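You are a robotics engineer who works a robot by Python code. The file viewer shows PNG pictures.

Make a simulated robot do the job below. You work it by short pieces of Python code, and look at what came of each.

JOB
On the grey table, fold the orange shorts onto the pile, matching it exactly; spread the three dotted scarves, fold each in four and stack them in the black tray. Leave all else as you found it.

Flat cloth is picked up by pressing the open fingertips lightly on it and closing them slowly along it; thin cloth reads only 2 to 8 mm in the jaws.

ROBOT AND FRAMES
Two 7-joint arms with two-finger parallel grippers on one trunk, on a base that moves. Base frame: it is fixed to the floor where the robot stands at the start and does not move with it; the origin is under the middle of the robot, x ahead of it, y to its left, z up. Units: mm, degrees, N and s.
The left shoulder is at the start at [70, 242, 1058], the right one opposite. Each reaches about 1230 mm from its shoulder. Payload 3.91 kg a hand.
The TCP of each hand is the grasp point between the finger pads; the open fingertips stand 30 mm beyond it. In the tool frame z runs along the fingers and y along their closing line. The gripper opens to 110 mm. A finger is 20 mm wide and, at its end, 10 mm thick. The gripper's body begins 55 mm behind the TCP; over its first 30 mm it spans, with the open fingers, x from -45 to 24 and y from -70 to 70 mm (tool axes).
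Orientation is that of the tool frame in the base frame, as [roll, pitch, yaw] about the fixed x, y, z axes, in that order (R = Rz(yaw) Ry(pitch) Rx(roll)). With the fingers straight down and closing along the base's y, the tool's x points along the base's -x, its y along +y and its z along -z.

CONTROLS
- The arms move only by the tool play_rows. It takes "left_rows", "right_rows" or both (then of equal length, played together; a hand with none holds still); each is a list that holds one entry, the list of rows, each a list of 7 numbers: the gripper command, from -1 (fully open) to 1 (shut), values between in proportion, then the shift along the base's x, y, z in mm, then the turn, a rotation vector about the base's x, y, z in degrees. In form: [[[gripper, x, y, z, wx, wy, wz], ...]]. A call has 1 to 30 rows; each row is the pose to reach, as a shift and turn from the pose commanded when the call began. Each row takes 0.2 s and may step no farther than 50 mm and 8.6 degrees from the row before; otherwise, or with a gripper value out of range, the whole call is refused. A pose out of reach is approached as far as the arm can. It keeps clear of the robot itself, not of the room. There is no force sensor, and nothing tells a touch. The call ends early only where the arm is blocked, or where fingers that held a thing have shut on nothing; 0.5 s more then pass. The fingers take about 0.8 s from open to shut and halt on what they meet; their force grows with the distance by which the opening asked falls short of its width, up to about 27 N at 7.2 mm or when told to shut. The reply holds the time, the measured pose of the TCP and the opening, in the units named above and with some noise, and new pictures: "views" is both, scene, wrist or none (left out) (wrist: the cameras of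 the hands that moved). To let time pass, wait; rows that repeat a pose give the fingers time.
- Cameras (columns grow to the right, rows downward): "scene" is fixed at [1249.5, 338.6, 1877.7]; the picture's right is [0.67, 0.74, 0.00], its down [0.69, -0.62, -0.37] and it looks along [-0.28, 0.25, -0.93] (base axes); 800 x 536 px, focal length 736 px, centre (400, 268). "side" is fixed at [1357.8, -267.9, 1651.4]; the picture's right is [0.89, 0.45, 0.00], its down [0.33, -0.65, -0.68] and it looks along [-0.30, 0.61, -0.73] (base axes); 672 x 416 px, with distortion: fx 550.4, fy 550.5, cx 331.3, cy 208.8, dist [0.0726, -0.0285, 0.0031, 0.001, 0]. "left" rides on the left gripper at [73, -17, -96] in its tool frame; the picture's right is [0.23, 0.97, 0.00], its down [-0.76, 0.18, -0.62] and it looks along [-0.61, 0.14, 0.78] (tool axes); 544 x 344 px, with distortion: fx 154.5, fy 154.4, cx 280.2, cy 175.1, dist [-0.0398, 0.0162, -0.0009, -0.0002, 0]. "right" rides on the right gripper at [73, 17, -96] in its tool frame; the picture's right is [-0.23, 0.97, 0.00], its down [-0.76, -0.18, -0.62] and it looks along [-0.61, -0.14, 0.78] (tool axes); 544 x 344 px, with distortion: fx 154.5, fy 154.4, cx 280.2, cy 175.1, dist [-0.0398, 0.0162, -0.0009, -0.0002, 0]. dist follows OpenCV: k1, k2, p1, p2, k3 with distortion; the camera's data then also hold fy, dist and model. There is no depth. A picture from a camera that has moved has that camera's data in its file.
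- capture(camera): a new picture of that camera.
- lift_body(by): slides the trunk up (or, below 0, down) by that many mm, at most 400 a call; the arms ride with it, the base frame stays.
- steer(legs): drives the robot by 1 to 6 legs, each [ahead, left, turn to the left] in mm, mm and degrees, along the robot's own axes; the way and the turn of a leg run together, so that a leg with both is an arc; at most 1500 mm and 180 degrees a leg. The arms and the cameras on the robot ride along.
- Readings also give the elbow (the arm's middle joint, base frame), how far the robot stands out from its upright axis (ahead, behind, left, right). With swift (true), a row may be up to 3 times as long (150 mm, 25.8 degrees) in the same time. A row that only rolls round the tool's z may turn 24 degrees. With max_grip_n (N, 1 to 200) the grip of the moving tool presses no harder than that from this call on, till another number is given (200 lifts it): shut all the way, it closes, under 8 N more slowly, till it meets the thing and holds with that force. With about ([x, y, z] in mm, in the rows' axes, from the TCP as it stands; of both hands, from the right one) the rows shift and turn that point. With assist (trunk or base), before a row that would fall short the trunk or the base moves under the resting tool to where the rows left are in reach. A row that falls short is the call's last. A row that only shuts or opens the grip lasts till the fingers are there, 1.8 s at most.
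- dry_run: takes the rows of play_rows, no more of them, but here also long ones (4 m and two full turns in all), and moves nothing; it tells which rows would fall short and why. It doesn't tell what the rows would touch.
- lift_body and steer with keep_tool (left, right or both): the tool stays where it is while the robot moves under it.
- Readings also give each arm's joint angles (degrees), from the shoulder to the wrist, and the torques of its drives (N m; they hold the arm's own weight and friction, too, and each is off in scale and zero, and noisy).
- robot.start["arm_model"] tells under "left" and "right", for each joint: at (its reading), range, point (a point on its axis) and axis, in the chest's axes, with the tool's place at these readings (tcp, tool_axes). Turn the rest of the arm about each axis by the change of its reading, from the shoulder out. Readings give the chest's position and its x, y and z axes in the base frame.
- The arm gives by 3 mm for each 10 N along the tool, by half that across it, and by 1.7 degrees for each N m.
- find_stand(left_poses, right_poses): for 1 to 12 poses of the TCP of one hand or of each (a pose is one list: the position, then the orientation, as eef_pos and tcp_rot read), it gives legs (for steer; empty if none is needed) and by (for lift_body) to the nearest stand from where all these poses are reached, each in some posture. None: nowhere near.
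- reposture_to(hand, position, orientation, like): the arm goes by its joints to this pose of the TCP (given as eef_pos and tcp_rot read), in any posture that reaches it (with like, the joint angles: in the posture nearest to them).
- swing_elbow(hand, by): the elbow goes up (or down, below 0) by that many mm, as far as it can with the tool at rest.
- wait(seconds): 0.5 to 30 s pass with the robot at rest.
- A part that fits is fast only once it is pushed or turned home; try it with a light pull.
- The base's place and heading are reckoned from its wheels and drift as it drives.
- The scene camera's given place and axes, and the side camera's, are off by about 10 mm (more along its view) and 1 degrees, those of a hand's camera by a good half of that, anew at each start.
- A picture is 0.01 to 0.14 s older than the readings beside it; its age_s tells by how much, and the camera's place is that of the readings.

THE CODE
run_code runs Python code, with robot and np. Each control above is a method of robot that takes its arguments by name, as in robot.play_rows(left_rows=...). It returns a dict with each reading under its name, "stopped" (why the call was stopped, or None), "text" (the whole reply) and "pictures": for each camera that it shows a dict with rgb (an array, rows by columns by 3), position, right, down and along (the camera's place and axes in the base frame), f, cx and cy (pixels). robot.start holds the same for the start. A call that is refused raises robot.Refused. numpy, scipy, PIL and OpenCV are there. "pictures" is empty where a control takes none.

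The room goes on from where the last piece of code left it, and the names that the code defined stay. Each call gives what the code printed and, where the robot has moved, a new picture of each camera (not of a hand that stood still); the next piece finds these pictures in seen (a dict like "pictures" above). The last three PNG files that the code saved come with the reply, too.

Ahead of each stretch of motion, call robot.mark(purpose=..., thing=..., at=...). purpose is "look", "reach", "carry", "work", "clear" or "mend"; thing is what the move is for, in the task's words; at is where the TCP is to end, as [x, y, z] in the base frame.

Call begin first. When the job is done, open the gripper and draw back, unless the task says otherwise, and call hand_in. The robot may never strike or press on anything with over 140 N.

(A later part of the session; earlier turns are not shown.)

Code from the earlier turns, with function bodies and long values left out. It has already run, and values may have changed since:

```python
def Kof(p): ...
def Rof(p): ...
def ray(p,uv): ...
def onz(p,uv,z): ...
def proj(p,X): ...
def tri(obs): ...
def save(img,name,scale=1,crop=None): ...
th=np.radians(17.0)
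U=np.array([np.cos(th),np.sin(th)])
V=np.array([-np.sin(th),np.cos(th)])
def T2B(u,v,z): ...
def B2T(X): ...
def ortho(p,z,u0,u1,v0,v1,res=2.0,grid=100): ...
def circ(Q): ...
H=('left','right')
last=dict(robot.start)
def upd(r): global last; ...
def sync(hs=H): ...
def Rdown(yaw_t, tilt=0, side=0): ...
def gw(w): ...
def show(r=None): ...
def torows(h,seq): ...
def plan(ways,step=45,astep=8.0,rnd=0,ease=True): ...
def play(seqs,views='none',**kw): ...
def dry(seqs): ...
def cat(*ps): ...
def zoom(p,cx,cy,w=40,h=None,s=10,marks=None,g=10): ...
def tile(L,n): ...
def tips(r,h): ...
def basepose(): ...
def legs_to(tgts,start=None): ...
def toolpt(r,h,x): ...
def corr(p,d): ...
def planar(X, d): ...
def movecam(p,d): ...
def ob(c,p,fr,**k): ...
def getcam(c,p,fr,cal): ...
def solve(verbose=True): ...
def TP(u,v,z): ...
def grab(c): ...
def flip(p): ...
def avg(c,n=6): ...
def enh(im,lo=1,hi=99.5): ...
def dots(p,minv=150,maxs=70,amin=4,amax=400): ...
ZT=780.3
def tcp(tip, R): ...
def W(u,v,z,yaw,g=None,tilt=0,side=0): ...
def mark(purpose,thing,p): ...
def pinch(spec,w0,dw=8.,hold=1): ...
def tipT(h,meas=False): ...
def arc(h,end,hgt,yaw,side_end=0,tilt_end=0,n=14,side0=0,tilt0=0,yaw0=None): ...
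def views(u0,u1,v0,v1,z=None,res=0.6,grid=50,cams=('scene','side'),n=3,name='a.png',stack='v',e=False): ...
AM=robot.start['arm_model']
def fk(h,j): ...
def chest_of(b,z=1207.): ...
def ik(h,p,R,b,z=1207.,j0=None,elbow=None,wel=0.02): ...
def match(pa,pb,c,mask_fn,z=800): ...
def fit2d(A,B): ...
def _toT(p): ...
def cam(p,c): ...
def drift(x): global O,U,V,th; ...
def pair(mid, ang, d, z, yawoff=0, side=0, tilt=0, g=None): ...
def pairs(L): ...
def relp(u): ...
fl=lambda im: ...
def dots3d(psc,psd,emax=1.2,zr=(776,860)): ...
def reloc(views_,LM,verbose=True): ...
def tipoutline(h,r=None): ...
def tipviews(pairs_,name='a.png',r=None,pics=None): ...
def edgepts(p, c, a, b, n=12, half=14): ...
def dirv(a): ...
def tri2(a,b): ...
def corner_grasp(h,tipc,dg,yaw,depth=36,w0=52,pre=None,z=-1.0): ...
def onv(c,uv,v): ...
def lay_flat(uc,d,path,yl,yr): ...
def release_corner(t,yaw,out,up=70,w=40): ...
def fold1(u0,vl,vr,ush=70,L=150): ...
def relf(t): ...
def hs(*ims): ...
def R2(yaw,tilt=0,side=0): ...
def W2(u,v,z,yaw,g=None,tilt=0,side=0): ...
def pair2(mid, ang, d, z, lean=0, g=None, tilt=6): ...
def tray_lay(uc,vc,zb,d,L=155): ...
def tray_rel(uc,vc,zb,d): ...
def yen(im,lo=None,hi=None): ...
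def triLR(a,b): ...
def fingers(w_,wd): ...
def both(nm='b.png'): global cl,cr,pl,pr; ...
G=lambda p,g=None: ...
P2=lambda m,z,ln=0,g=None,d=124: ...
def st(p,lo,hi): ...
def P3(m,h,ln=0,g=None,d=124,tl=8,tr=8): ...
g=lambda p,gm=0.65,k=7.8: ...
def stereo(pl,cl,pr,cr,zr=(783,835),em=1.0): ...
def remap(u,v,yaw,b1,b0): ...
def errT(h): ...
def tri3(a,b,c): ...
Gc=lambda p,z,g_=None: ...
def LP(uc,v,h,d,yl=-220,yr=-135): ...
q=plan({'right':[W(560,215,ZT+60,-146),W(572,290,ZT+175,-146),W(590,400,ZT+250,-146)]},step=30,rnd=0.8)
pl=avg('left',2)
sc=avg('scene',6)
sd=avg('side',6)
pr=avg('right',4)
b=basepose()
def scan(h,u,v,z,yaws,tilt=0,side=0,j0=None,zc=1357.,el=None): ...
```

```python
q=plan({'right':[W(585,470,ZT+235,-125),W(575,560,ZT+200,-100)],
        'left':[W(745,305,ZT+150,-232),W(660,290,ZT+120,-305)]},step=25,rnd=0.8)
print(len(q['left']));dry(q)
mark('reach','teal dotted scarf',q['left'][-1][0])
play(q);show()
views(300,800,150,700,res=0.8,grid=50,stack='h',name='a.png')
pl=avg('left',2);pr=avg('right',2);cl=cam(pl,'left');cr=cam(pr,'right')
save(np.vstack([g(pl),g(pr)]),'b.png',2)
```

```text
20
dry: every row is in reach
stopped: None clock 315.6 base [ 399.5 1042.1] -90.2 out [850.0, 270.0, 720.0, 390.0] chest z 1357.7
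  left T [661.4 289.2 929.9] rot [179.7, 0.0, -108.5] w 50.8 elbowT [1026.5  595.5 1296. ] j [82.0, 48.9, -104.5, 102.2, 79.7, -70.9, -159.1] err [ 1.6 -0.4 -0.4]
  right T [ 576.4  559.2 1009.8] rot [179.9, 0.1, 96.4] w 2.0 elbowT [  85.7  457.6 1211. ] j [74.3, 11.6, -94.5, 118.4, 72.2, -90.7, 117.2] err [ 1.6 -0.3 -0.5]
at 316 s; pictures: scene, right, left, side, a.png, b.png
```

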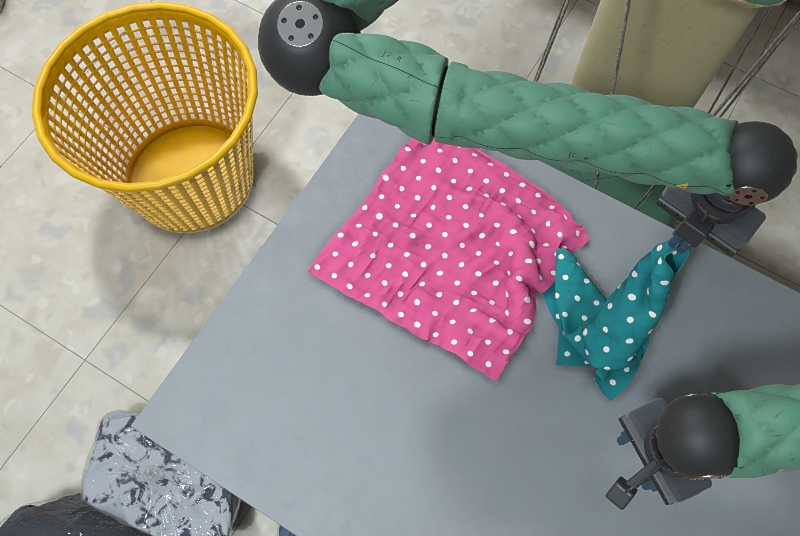

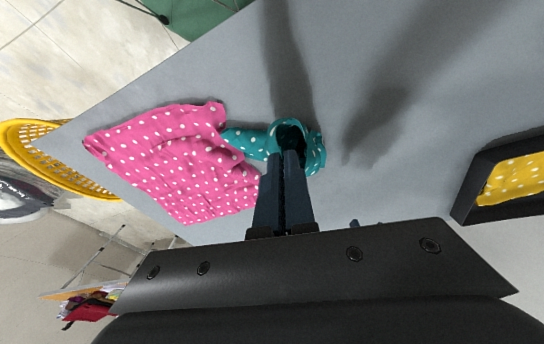

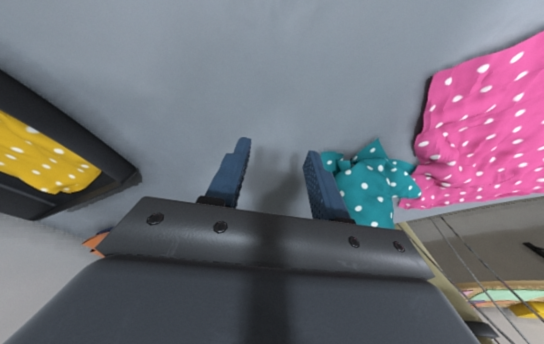

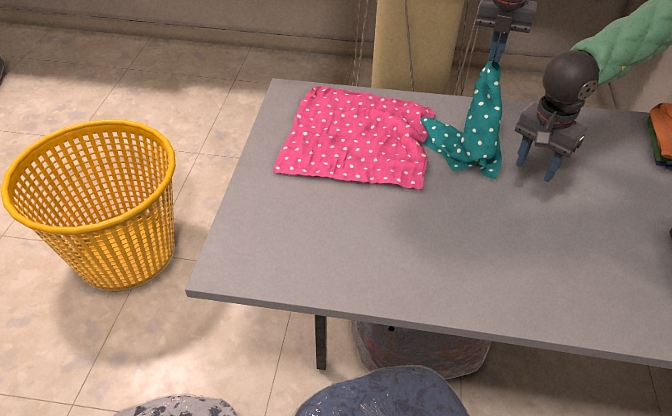

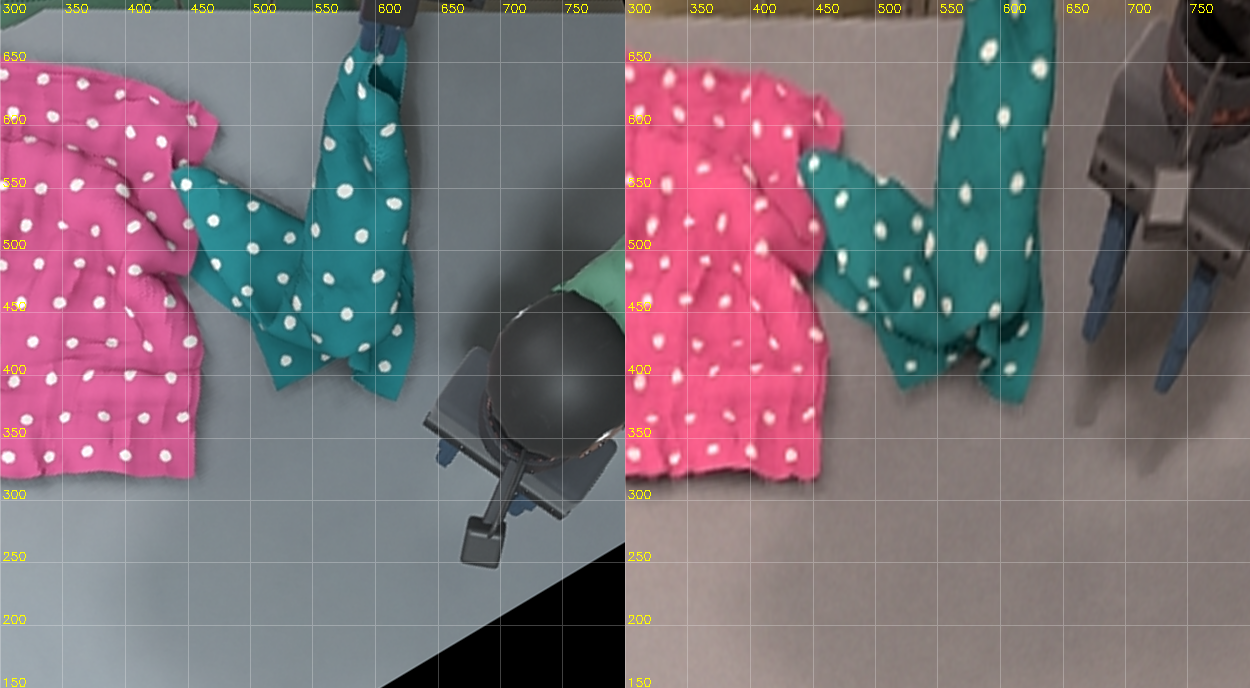

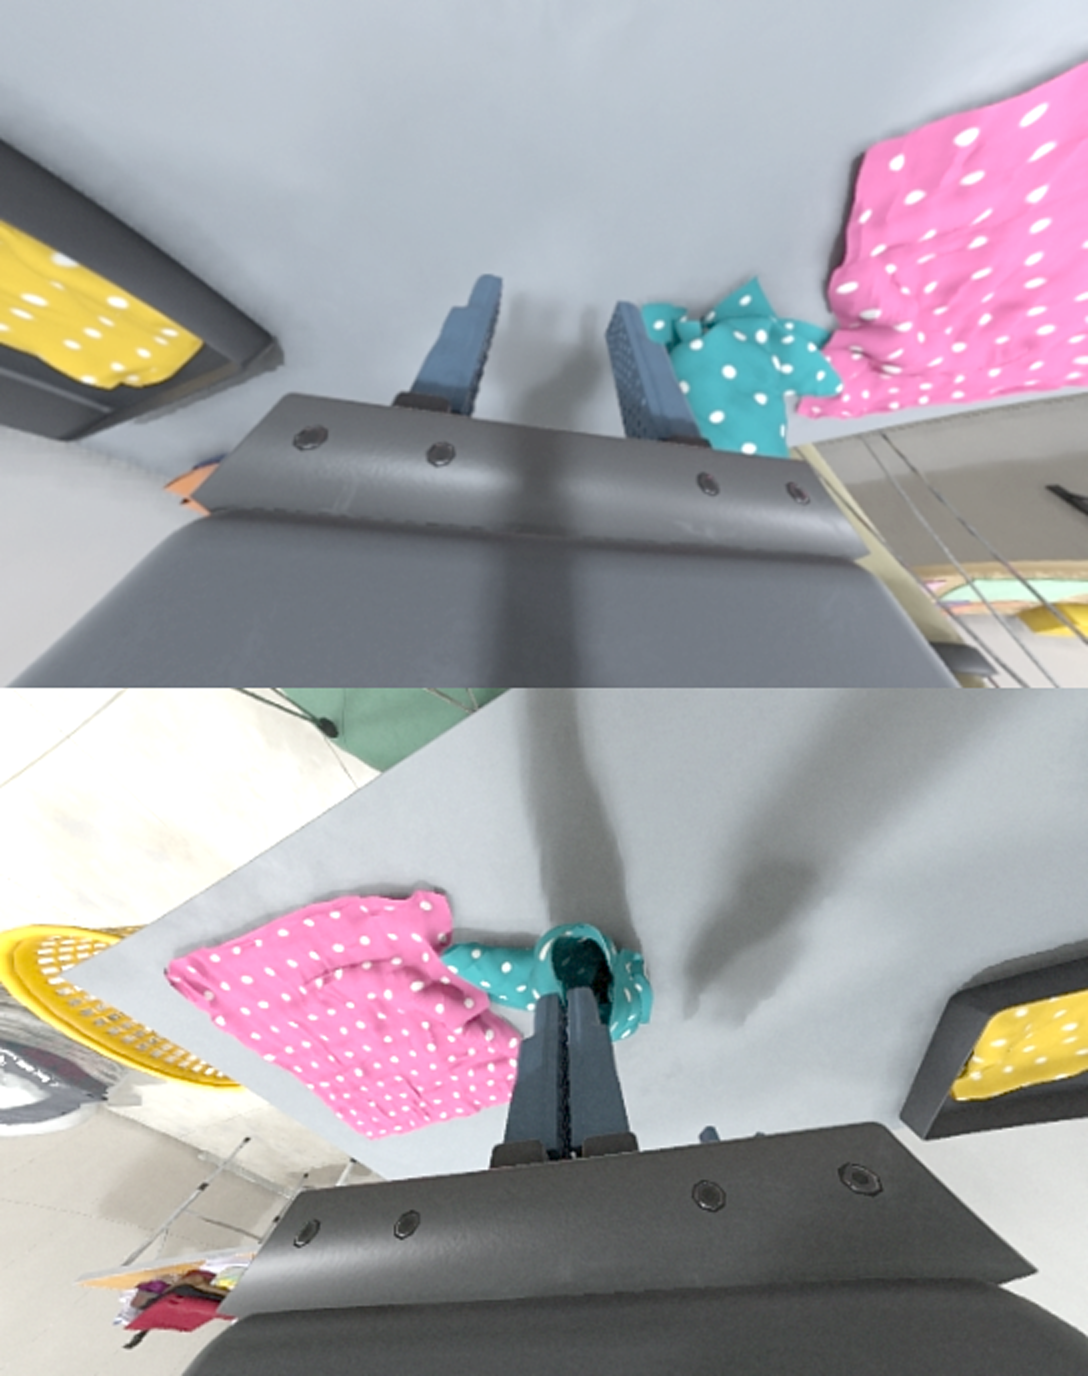

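```python
sc=avg('scene',6);sd=avg('side',6);pl=avg('left',5);cl=cam(pl,'left')
save(hs(zoom(g(sc,0.8,3.4),605,365,110,90,s=7),zoom(g(sd,0.8,3.4),480,160,80,65,s=9.6)),'a.png')
save(zoom(g(pl),350,170,100,80,s=9),'b.png')
save(hs(ortho(cl,ZT+2,500,680,340,480,0.3,20),ortho(cam(sc,'scene'),ZT+2,500,680,340,480,0.3,20)),'c.png')
```

```text
at 316 s; pictures: a.png, b.png, c.png
```

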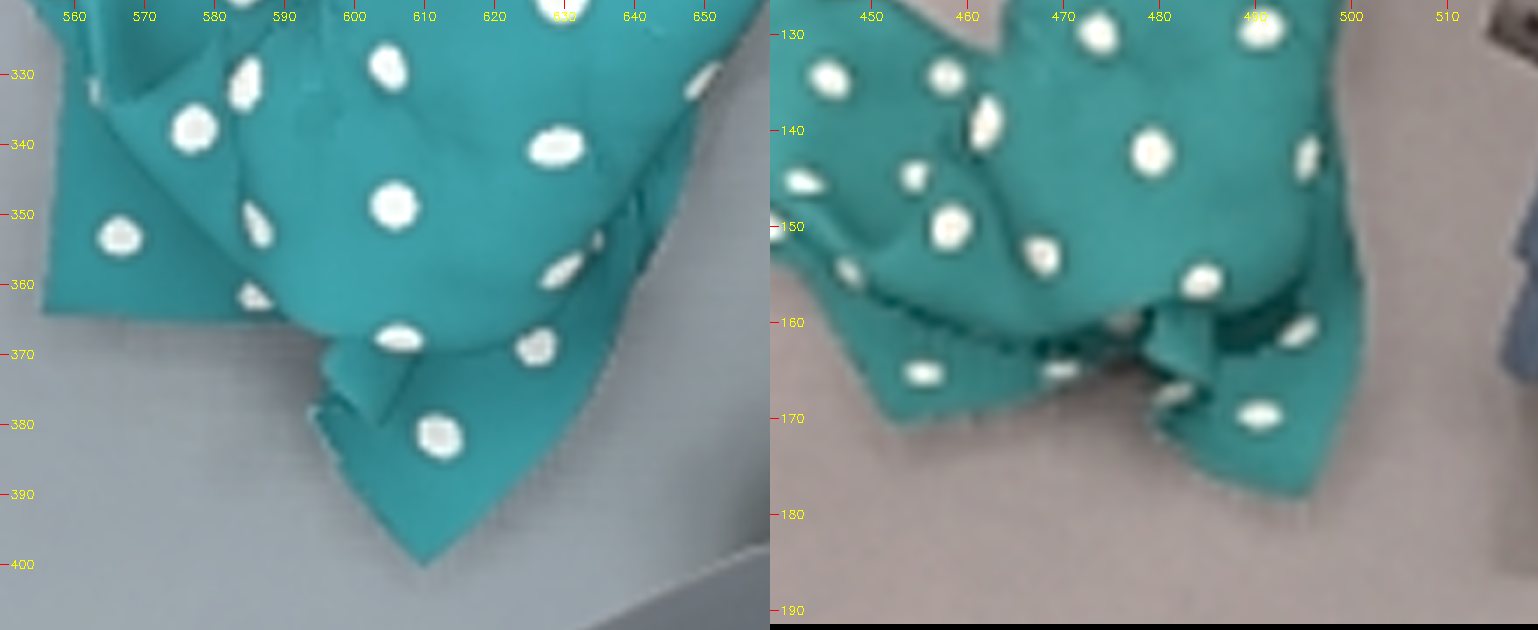

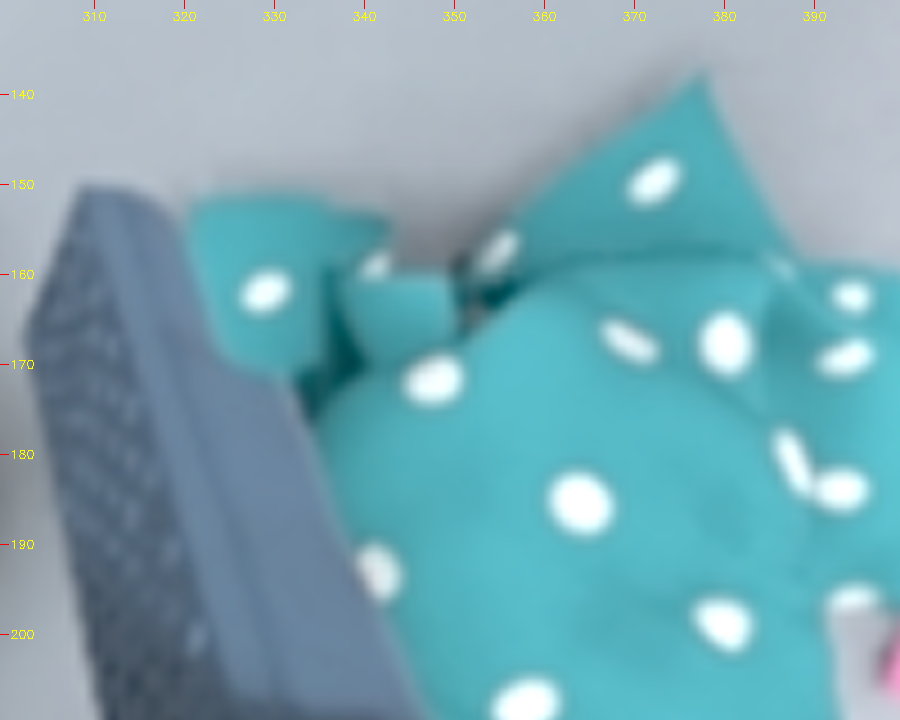

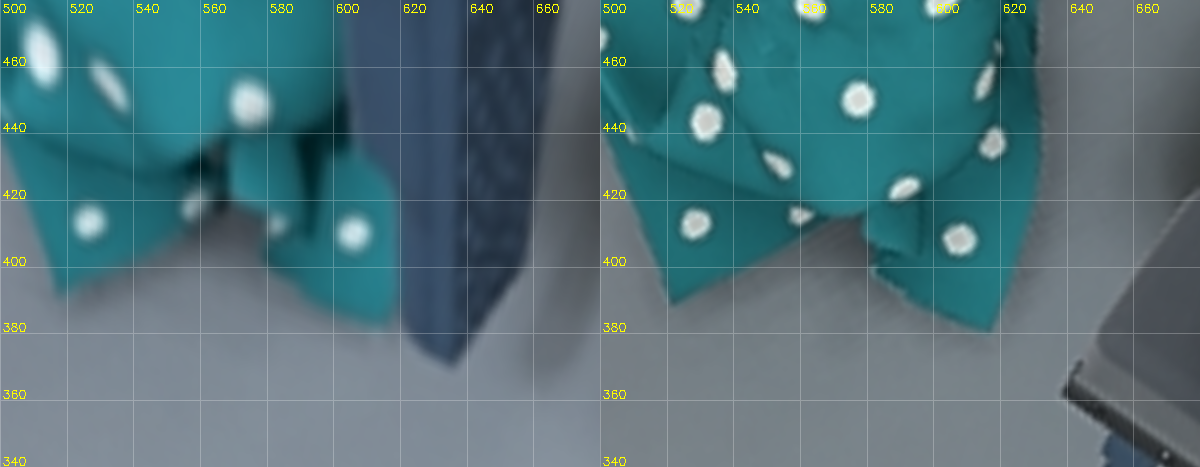

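```python
T3=np.array([617,382.]);inner=T3+35*dirv(120);dg=130
ctr=inner-26*dirv(dg)-np.array([1.8,-0.4])
for s in(-1,1): print(s,fingers(W(*ctr,ZT-1.6,-320,None,0,s),52))
q=plan({'left':[W(*(ctr-dirv(dg)*14),ZT+45,-318,gw(52),0,1),W(*(ctr-dirv(dg)*2),ZT+9,-320,gw(52),0,1),W(*ctr,ZT-1.6,-320,gw(52),0,1)]},step=[35,25,8],rnd=0.4)
dry(q)
q2=cat(q,{'left':[(q['left'][-1][0]+np.r_[dirv(dg)[0]*U+dirv(dg)[1]*V,0]*23,q['left'][-1][1],1.0)]});dry(q2)
```

```text
-1 [array([631.1, 372.9, 779.2]), array([597.7, 412.7, 778.2])]
1 [array([631.1, 372.9, 778.2]), array([597.7, 412.7, 779.2])]
dry: every row is in reach
dry: every row is in reach
at 316 s; pictures: scene, side
```

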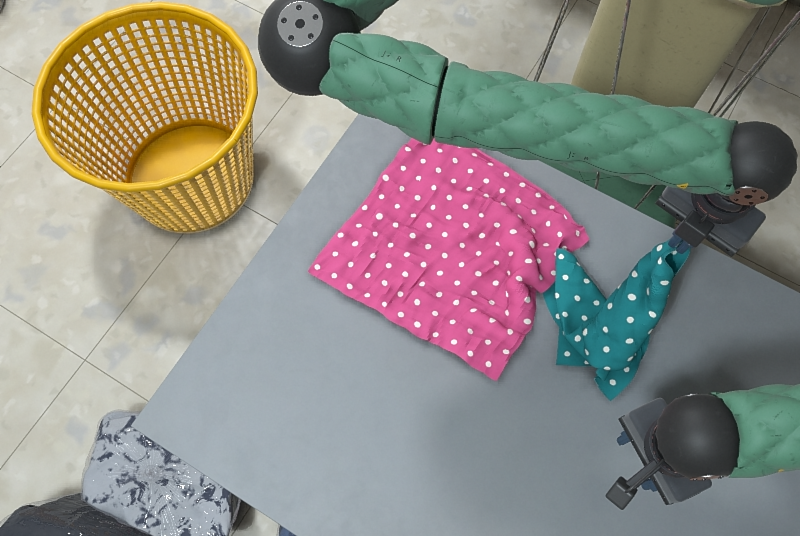

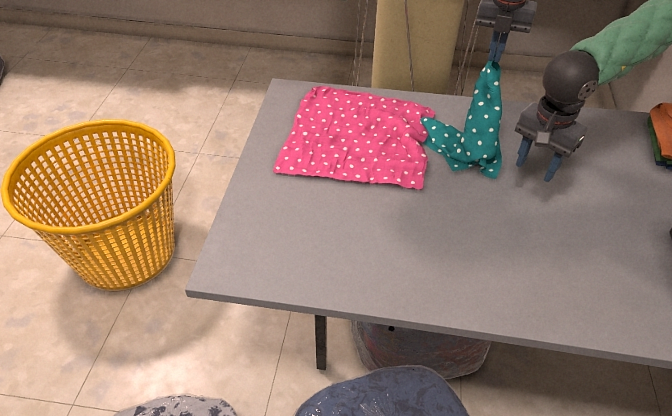

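```python
mark('reach','teal dotted scarf',q['left'][-1][0])
play(q);print(tipT('left',True),errT('left'));show()
pl=avg('left',2);cl=cam(pl,'left');save(zoom(g(pl),280,140,180,130,s=6),'a.png')
```

```text
[616.  391.3 781.9] [ 1.6 -1.4  3.2]
stopped: None clock 317.6 base [ 399.5 1042.1] -90.2 out [740.0, 270.0, 710.0, 390.0] chest z 1357.5
  left T [616.4 391.  811.9] rot [179.0, -0.1, -123.6] w 50.4 elbowT [1013.2  596.2 1240. ] j [74.4, 46.8, -110.3, 107.7, 68.7, -63.7, -162.2] err [ 2.  -0.9  3.2]
  right T [ 576.5  560.1 1010.6] rot [179.9, 0.1, 96.4] w 2.0 elbowT [  85.7  457.6 1211. ] j [74.4, 11.6, -94.4, 118.4, 72.3, -90.7, 117.2] err [1.4 0.6 0.3]
at 318 s; pictures: scene, left, side, a.png
```

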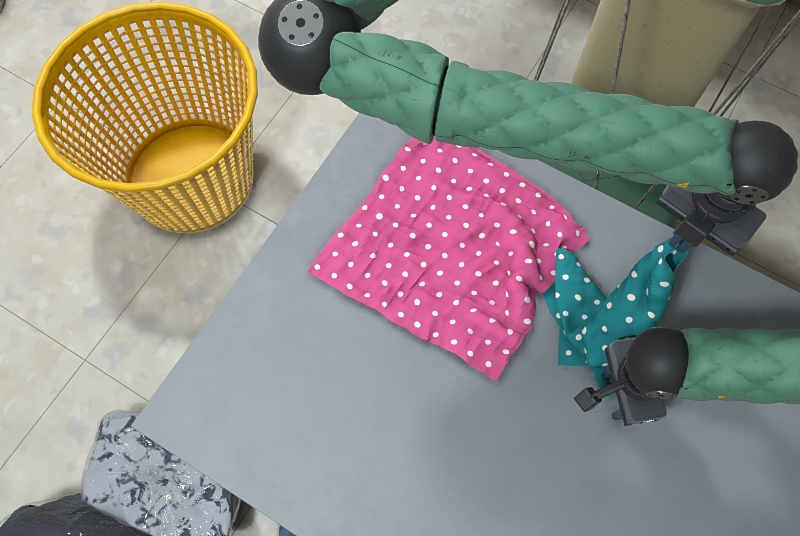

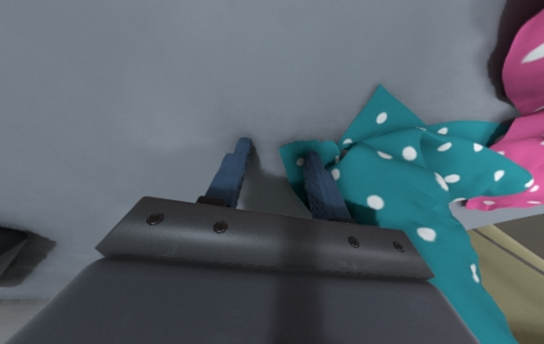

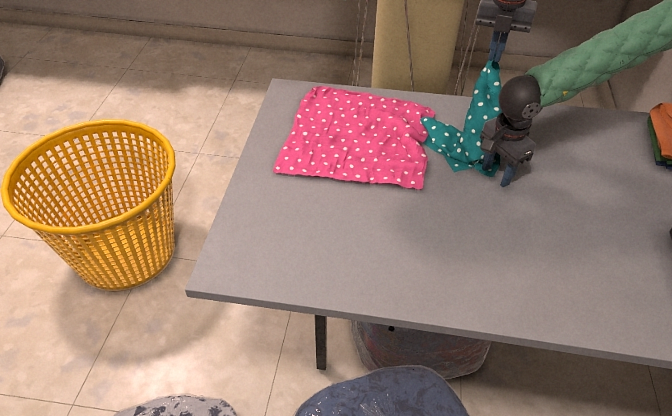

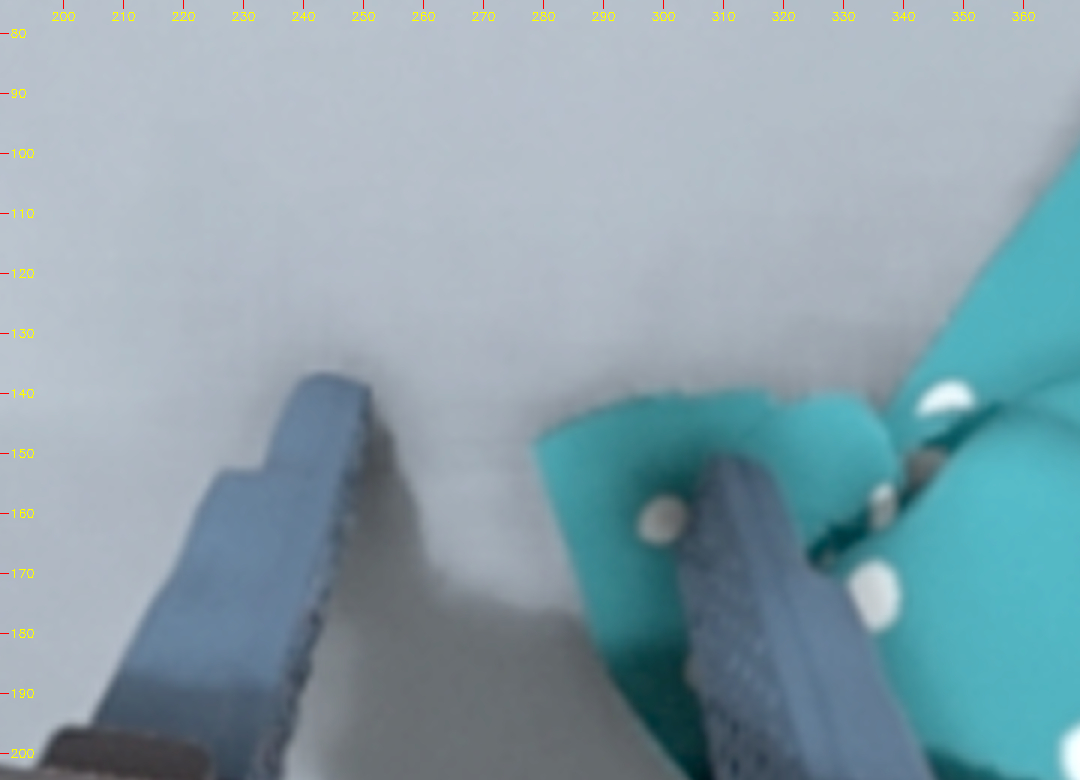

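```python
for z in(2,8,14): print(z,B2T(onz(cl,np.array([279,148.]),ZT+z)),B2T(onz(cl,np.array([300,161.]),ZT+z)))
print([B2T(toolpt(last,'left',[0,s*25.2,30])).round(1) for s in(-1,1)])
sd=avg('side',4);sc=avg('scene',4)
save(hs(zoom(g(sc,0.8,3.4),610,385,70,70,s=9),zoom(g(sd,0.8,3.4),495,170,50,50,s=12.6)),'a.png')
```

```text
2 [613.  388.1 782.3] [605.4 412.2 782.3]
8 [611.1 385.4 788.3] [603.9 408.3 788.3]
14 [609.1 382.6 794.3] [602.3 404.4 794.3]
[array([632.3, 372.1, 781.5]), array([599.8, 410.6, 782.3])]
at 318 s; pictures: a.png
```

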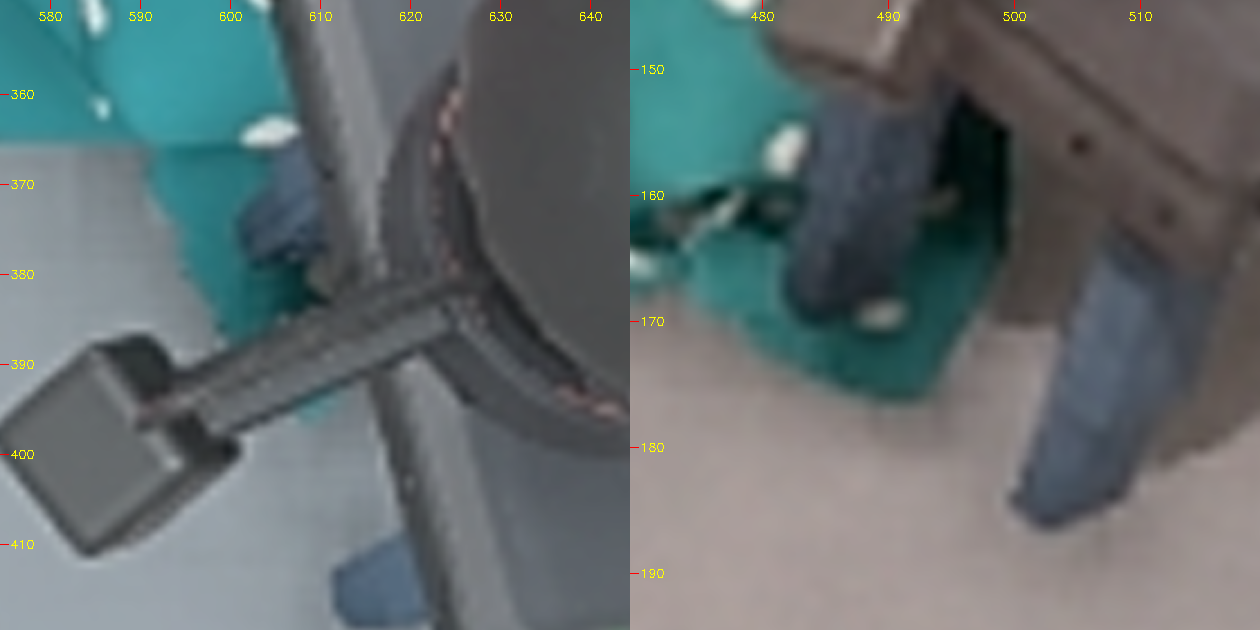

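```python
ctr2=ctr+dirv(112)*12
q=plan({'left':[W(*(ctr+dirv(112)*2),ZT+11,-320,gw(52),0,1),W(*ctr2,ZT+10,-320,gw(52),0,1),W(*ctr2,ZT-1.6,-320,gw(52),0,1)]},step=[12,12,8],ease=False)
print(len(q['left']))
mark('reach','teal dotted scarf',q['left'][-1][0])
play(q);print(tipT('left',True),errT('left'))
pl=avg('left',2);cl=cam(pl,'left');save(zoom(g(pl),280,140,180,130,s=6),'a.png')
print([B2T(toolpt(last,'left',[0,s*25.2,30])).round(1) for s in(-1,1)])
```

```text
4
[611.2 403.2 781.8] [ 1.3 -0.7  3.1]
[array([627.5, 383.9, 781.3]), array([595. , 422.5, 782.3])]
at 319 s; pictures: scene, left, side, a.png
```

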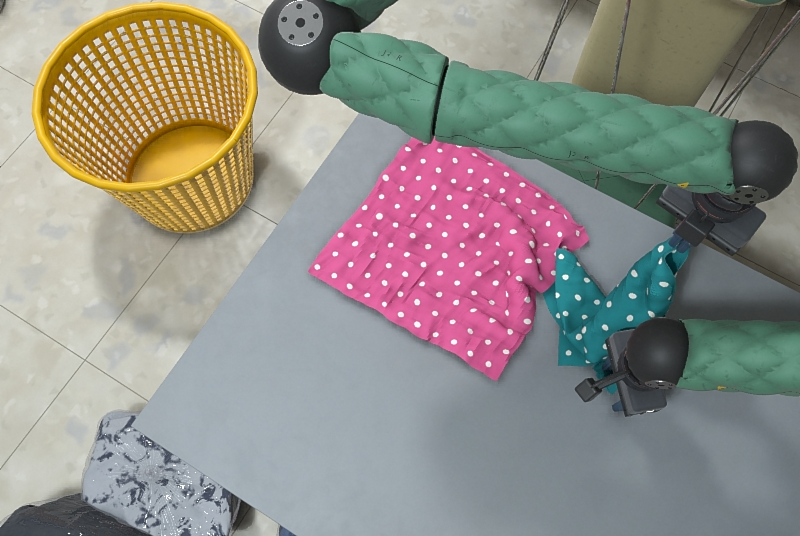

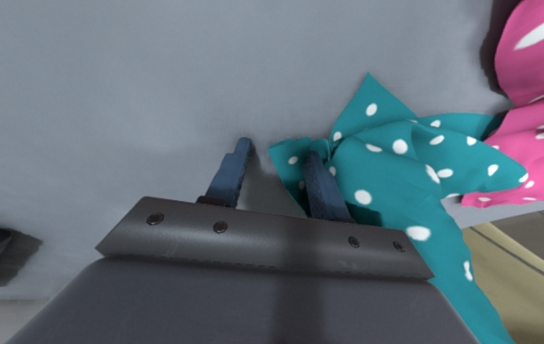

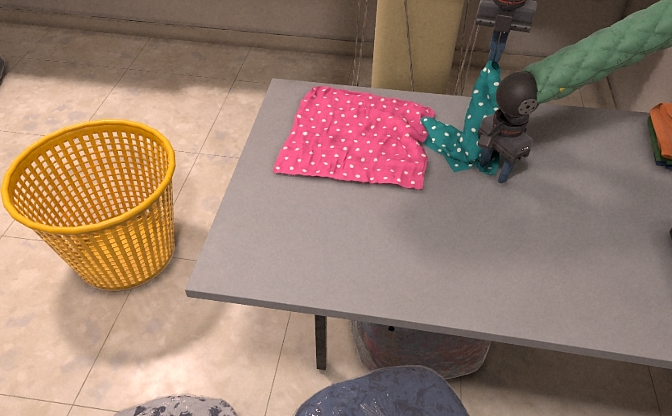

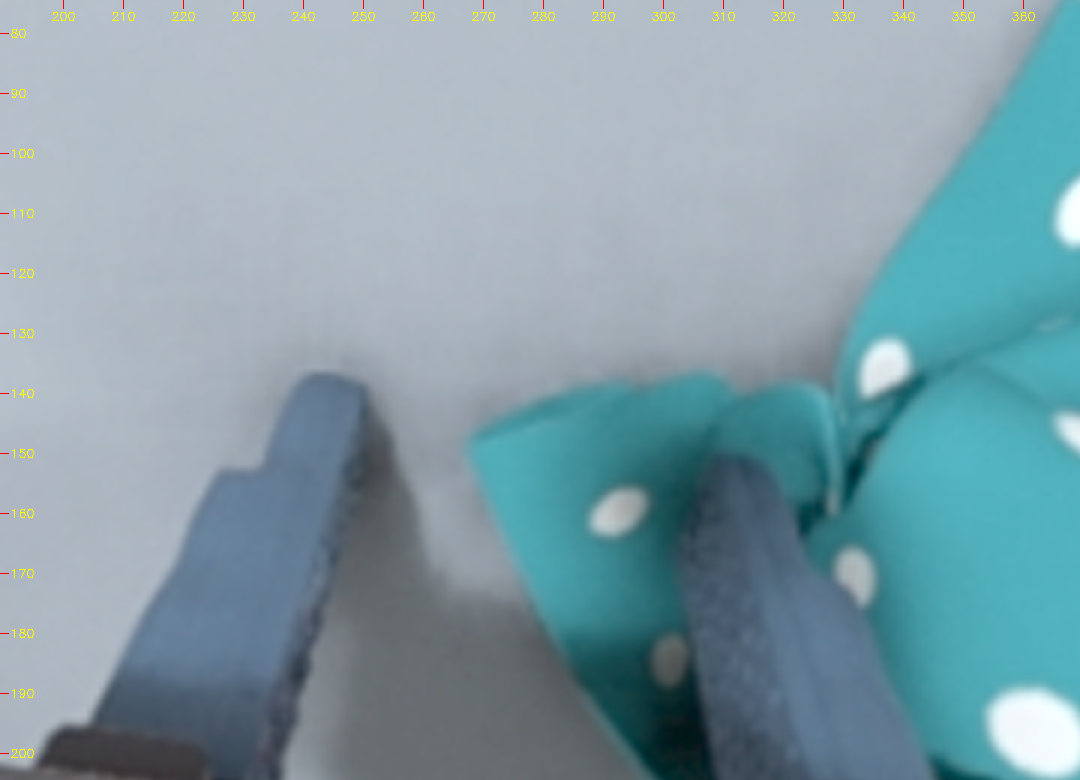

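```python
play(pinch({'left':dirv(130)},52,dw=7))
show()
pl=avg('left',2);cl=cam(pl,'left');save(zoom(g(pl),280,140,180,130,s=6),'a.png')
```

```text
stopped: None clock 320.6 base [ 399.5 1042.1] -90.2 out [710.0, 270.0, 700.0, 390.0] chest z 1357.2
  left T [597.3 419.6 812.2] rot [178.9, -0.3, -123.4] w 2.4 elbowT [1010.7  594.9 1236. ] j [74.0, 46.4, -111.0, 111.1, 66.4, -64.0, -157.7] err [ 2.2 -0.9  3.5]
  right T [ 576.6  559.8 1010.3] rot [179.9, 0.1, 96.4] w 2.0 elbowT [  85.7  457.6 1210. ] j [74.4, 11.6, -94.4, 118.3, 72.3, -90.7, 117.1] err [1.6 0.3 0. ]
at 321 s; pictures: scene, left, side, a.png
```

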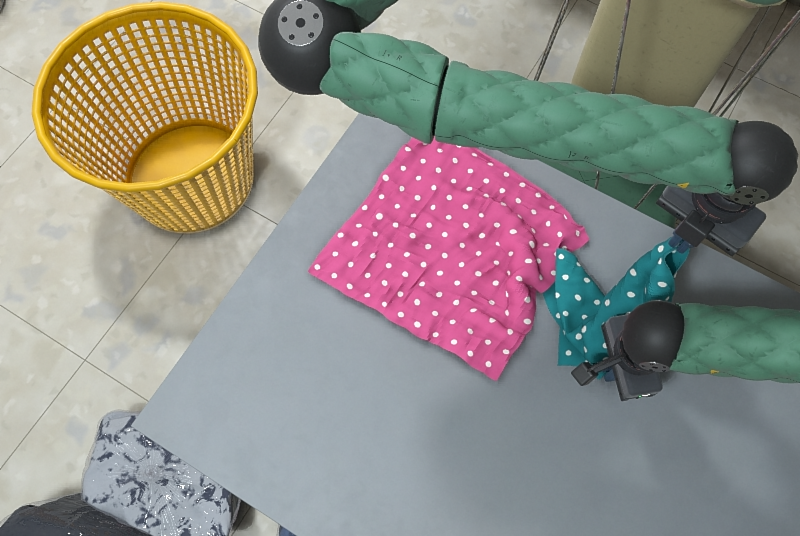

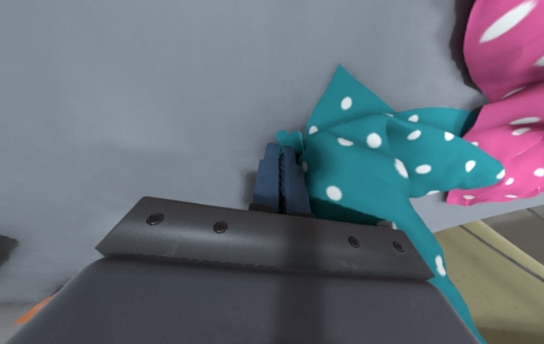

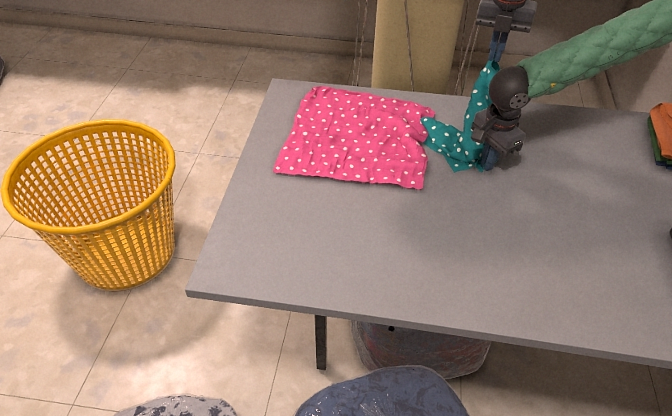

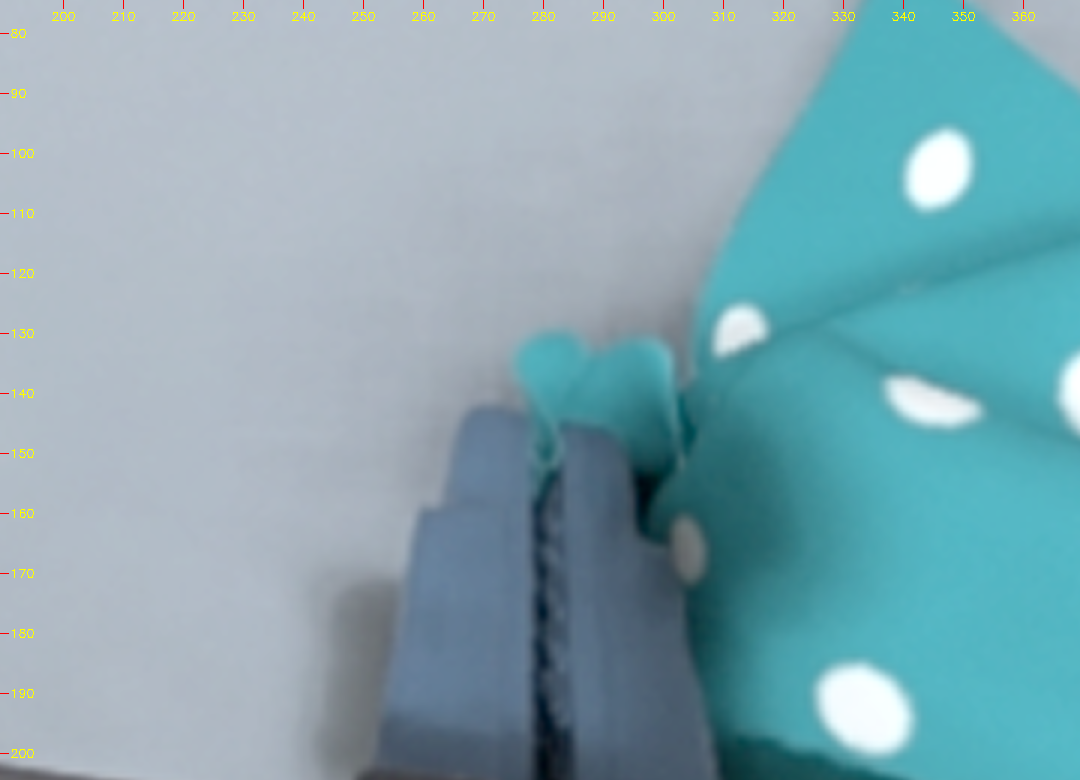

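```python
def PP(m,a,d,h,ln=0,tilt=4): return pair2(m,a,d,ZT+h,ln,None,tilt)
L1=[(W(598,410,ZT+45,-312),W(540,590,ZT+240,-92)),(W(572,388,ZT+200,-280),W(497,612,ZT+305,-80)),PP((500,510),-68,268,345)]
q1=plan(pairs(L1),step=35,rnd=0.8);print(len(q1['left']));dry(q1)
L2=[PP((500+(-50*np.sin(np.radians((a+68)/158*180))),508),a,272,350) for a in(-45,-22,0,22,45,68,90)]
q12=plan(pairs(L1+L2),step=35,rnd=0.8);print(len(q12['left']));dry(q12)
```

```text
12
dry: every row is in reach
32
dry: left hand would fall short: row 23, 24, 25, 26, 27, 28, 29, 30 (row 23: joint 4 at its end (1 is at the shoulder); short by 19.0 mm and 8.0 degrees; the last pose is in reach with the trunk moved by -200.0 mm; with assist the robot looks for a place from which the rows are in reach)
right hand would fall short: row 29, 30 (row 29: joint 3, 7 at its end (1 is at the shoulder); short by 4.0 mm and 63.0 degrees; another posture of the arm reaches the last pose; with assist the robot looks for a place from which the rows are in reach)
at 321 s; pictures: scene, side
```

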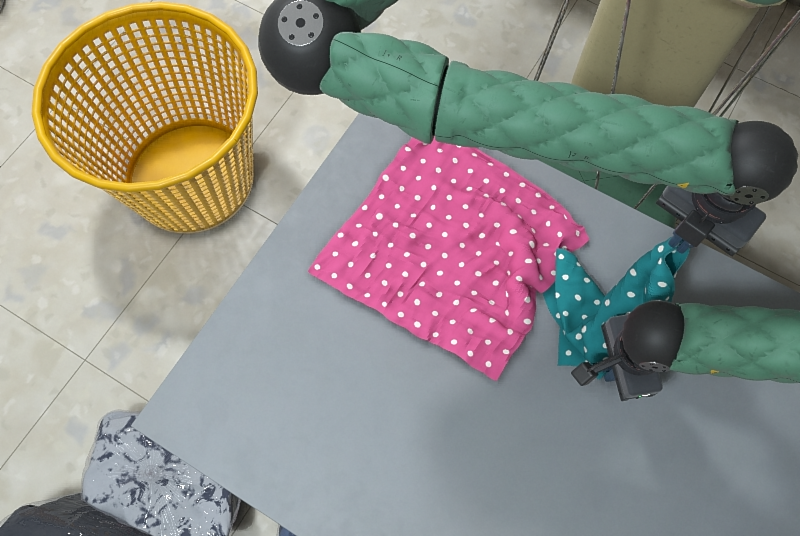

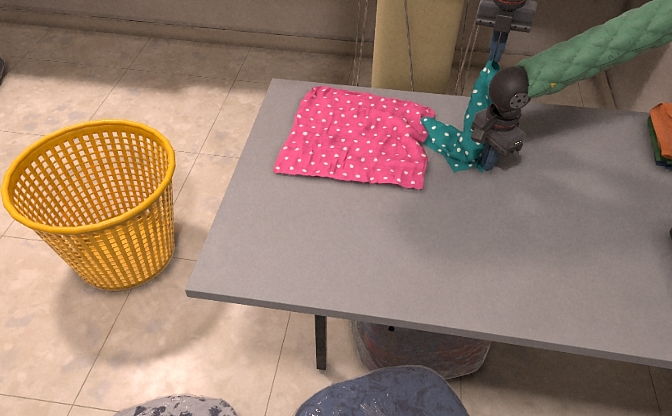

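```python
print('start',B2T([0,0,0]),np.degrees(th))
c=cam(sd,'side')
for px in[(20,30),(200,48),(340,62),(480,78),(600,60)]: print(px,B2T(onz(c,np.array(px,float),0)).round())
save(zoom(g(sd,0.8,3.4),336,60,660,120,s=2.3,g=50),'a.png')
print(last['stands out'])
def chk(b,L,zc=1357.):
    js={h:np.array(last[h+'_joint angles']) for h in H}
    for l,r in L:
        o=[]
        for h,w_ in(('left',l),('right',r)):
            js[h],e,el=ik(h,w_[0],w_[1],np.array(b,float),zc,j0=js[h]);o.append(f"{h[0]} {B2T(w_[0]).round()} j4 {js[h][3]:.0f} j6 {js[h][5]:.0f} j7 {js[h][6]:.0f} e{e:.0f} el{el.round()}")
        print(' | '.join(o))
def PQ(m,a,d,h,yl,yr,tl=0,tr=0,sl=0,sr=0):
    e=dirv(a);m=np.array(m,float);l=m+e*d/2;r_=m-e*d/2
    return W2(l[0],l[1],ZT+h,yl,None,tl,sl),W2(r_[0],r_[1],ZT+h,yr,None,tr,sr)
Lx=L1+L2[:5]+[PQ((490,508),90,280,345,-90,55),PQ((640,508),90,285,190,-70,50),PQ((780,508),90,285,15,-45,45)]
chk((445,1140,-90.2),Lx)
```

```text
start [-832.1   71.2    0. ] 16.339897525559596
(20, 30) [-1809.  2031.     0.]
(200, 48) [-757. 2029.    0.]
(340, 62) [  32. 2020.    0.]
(480, 78) [ 776. 1983.    0.]
(600, 60) [1407. 2245.    0.]
[710.0, 270.0, 700.0, 390.0]
l [598. 410. 855.] j4 99 j6 -68 j7 -158 e0 el[ 996.  639. 1245.] | r [ 540.  590. 1050.] j4 118 j6 -90 j7 99 e0 el[  40.  565. 1249.]
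l [ 572.  388. 1010.] j4 103 j6 -78 j7 -125 e0 el[ 997.  628. 1311.] | r [ 497.  612. 1115.] j4 125 j6 -92 j7 89 e0 el[  -2.  573. 1289.]
l [ 551.  384. 1155.] j4 102 j6 -86 j7 -94 e0 el[ 989.  621. 1379.] | r [ 449.  636. 1155.] j4 133 j6 -93 j7 78 e0 el[ -53.  593. 1317.]
l [ 576.  410. 1160.] j4 107 j6 -85 j7 -70 e0 el[1021.  644. 1382.] | r [ 380.  606. 1160.] j4 133 j6 -90 j7 46 e0 el[-128.  641. 1324.]
l [ 588.  456. 1160.] j4 115 j6 -83 j7 -44 e0 el[1050.  669. 1384.] | r [ 332.  560. 1160.] j4 128 j6 -89 j7 14 e0 el[-168.  674. 1326.]
l [ 589.  508. 1160.] j4 122 j6 -82 j7 -17 e0 el[1069.  687. 1385.] | r [ 313.  508. 1160.] j4 122 j6 -89 j7 -15 e0 el[-171.  677. 1327.]
l [ 579.  560. 1160.] j4 129 j6 -82 j7 11 e0 el[1074.  693. 1387.] | r [ 323.  456. 1160.] j4 114 j6 -90 j7 -42 e0 el[-146.  655. 1327.]
l [ 559.  606. 1160.] j4 135 j6 -83 j7 42 e0 el[1063.  681. 1388.] | r [ 363.  410. 1160.] j4 106 j6 -91 j7 -66 e0 el[ -96.  618. 1327.]
l [ 490.  648. 1155.] j4 135 j6 -84 j7 97 e0 el[ 988.  621. 1393.] | r [ 490.  368. 1155.] j4 95 j6 -92 j7 -73 e0 el[  27.  558. 1334.]
l [ 640.  650. 1000.] j4 137 j6 -77 j7 103 e0 el[1117.  744. 1312.] | r [ 640.  366. 1000.] j4 79 j6 -84 j7 -66 e0 el[ 175.  540. 1250.]
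l [780. 650. 825.] j4 125 j6 -62 j7 113 e0 el[1169.  843. 1264.] | r [780. 365. 825.] j4 50 j6 -74 j7 -69 e0 el[ 357.  592. 1158.]
at 321 s; pictures: a.png
```

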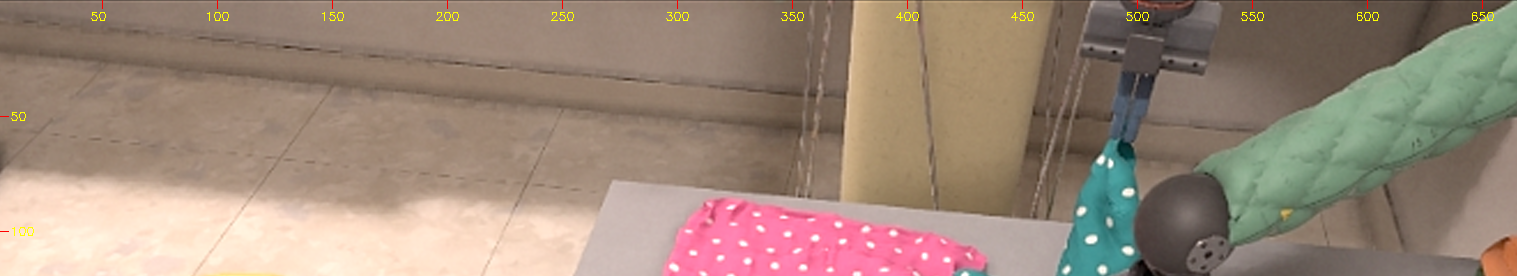

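```python
mark('work','teal dotted scarf',q1['left'][-1][0])
play(q1);show()
sc=avg('scene',3);sd=avg('side',3)
save(hs(zoom(g(sc,0.8,3.4),590,290,260,240,s=3.2,g=20),zoom(g(sd,0.8,3.4),450,100,200,200,s=3.85,g=20)),'a.png')
pl=avg('left',2);pr=avg('right',2);cl=cam(pl,'left');cr=cam(pr,'right')
save(np.vstack([g(pl)[:260],g(pr)[:260]]),'b.png',2)
```

```text
stopped: None clock 324.1 base [ 399.5 1042.1] -90.2 out [760.0, 270.0, 700.0, 500.0] chest z 1356.6
  left T [ 552.8  382.9 1155.3] rot [179.9, 4.0, -51.5] w 2.4 elbowT [1015.7  579.9 1372. ] j [92.4, 47.4, -93.5, 118.5, 94.1, -87.3, -87.0] err [ 2.  -0.4  0.1]
  right T [ 449.9  636.6 1155. ] rot [-180.0, 3.8, 128.4] w 2.0 elbowT [ -15.1  462.1 1311. ] j [84.6, 22.5, -86.9, 140.5, 83.3, -95.1, 95.3] err [ 0.7  0.6 -0.2]
at 326 s; pictures: scene, right, left, side, a.png, b.png
```

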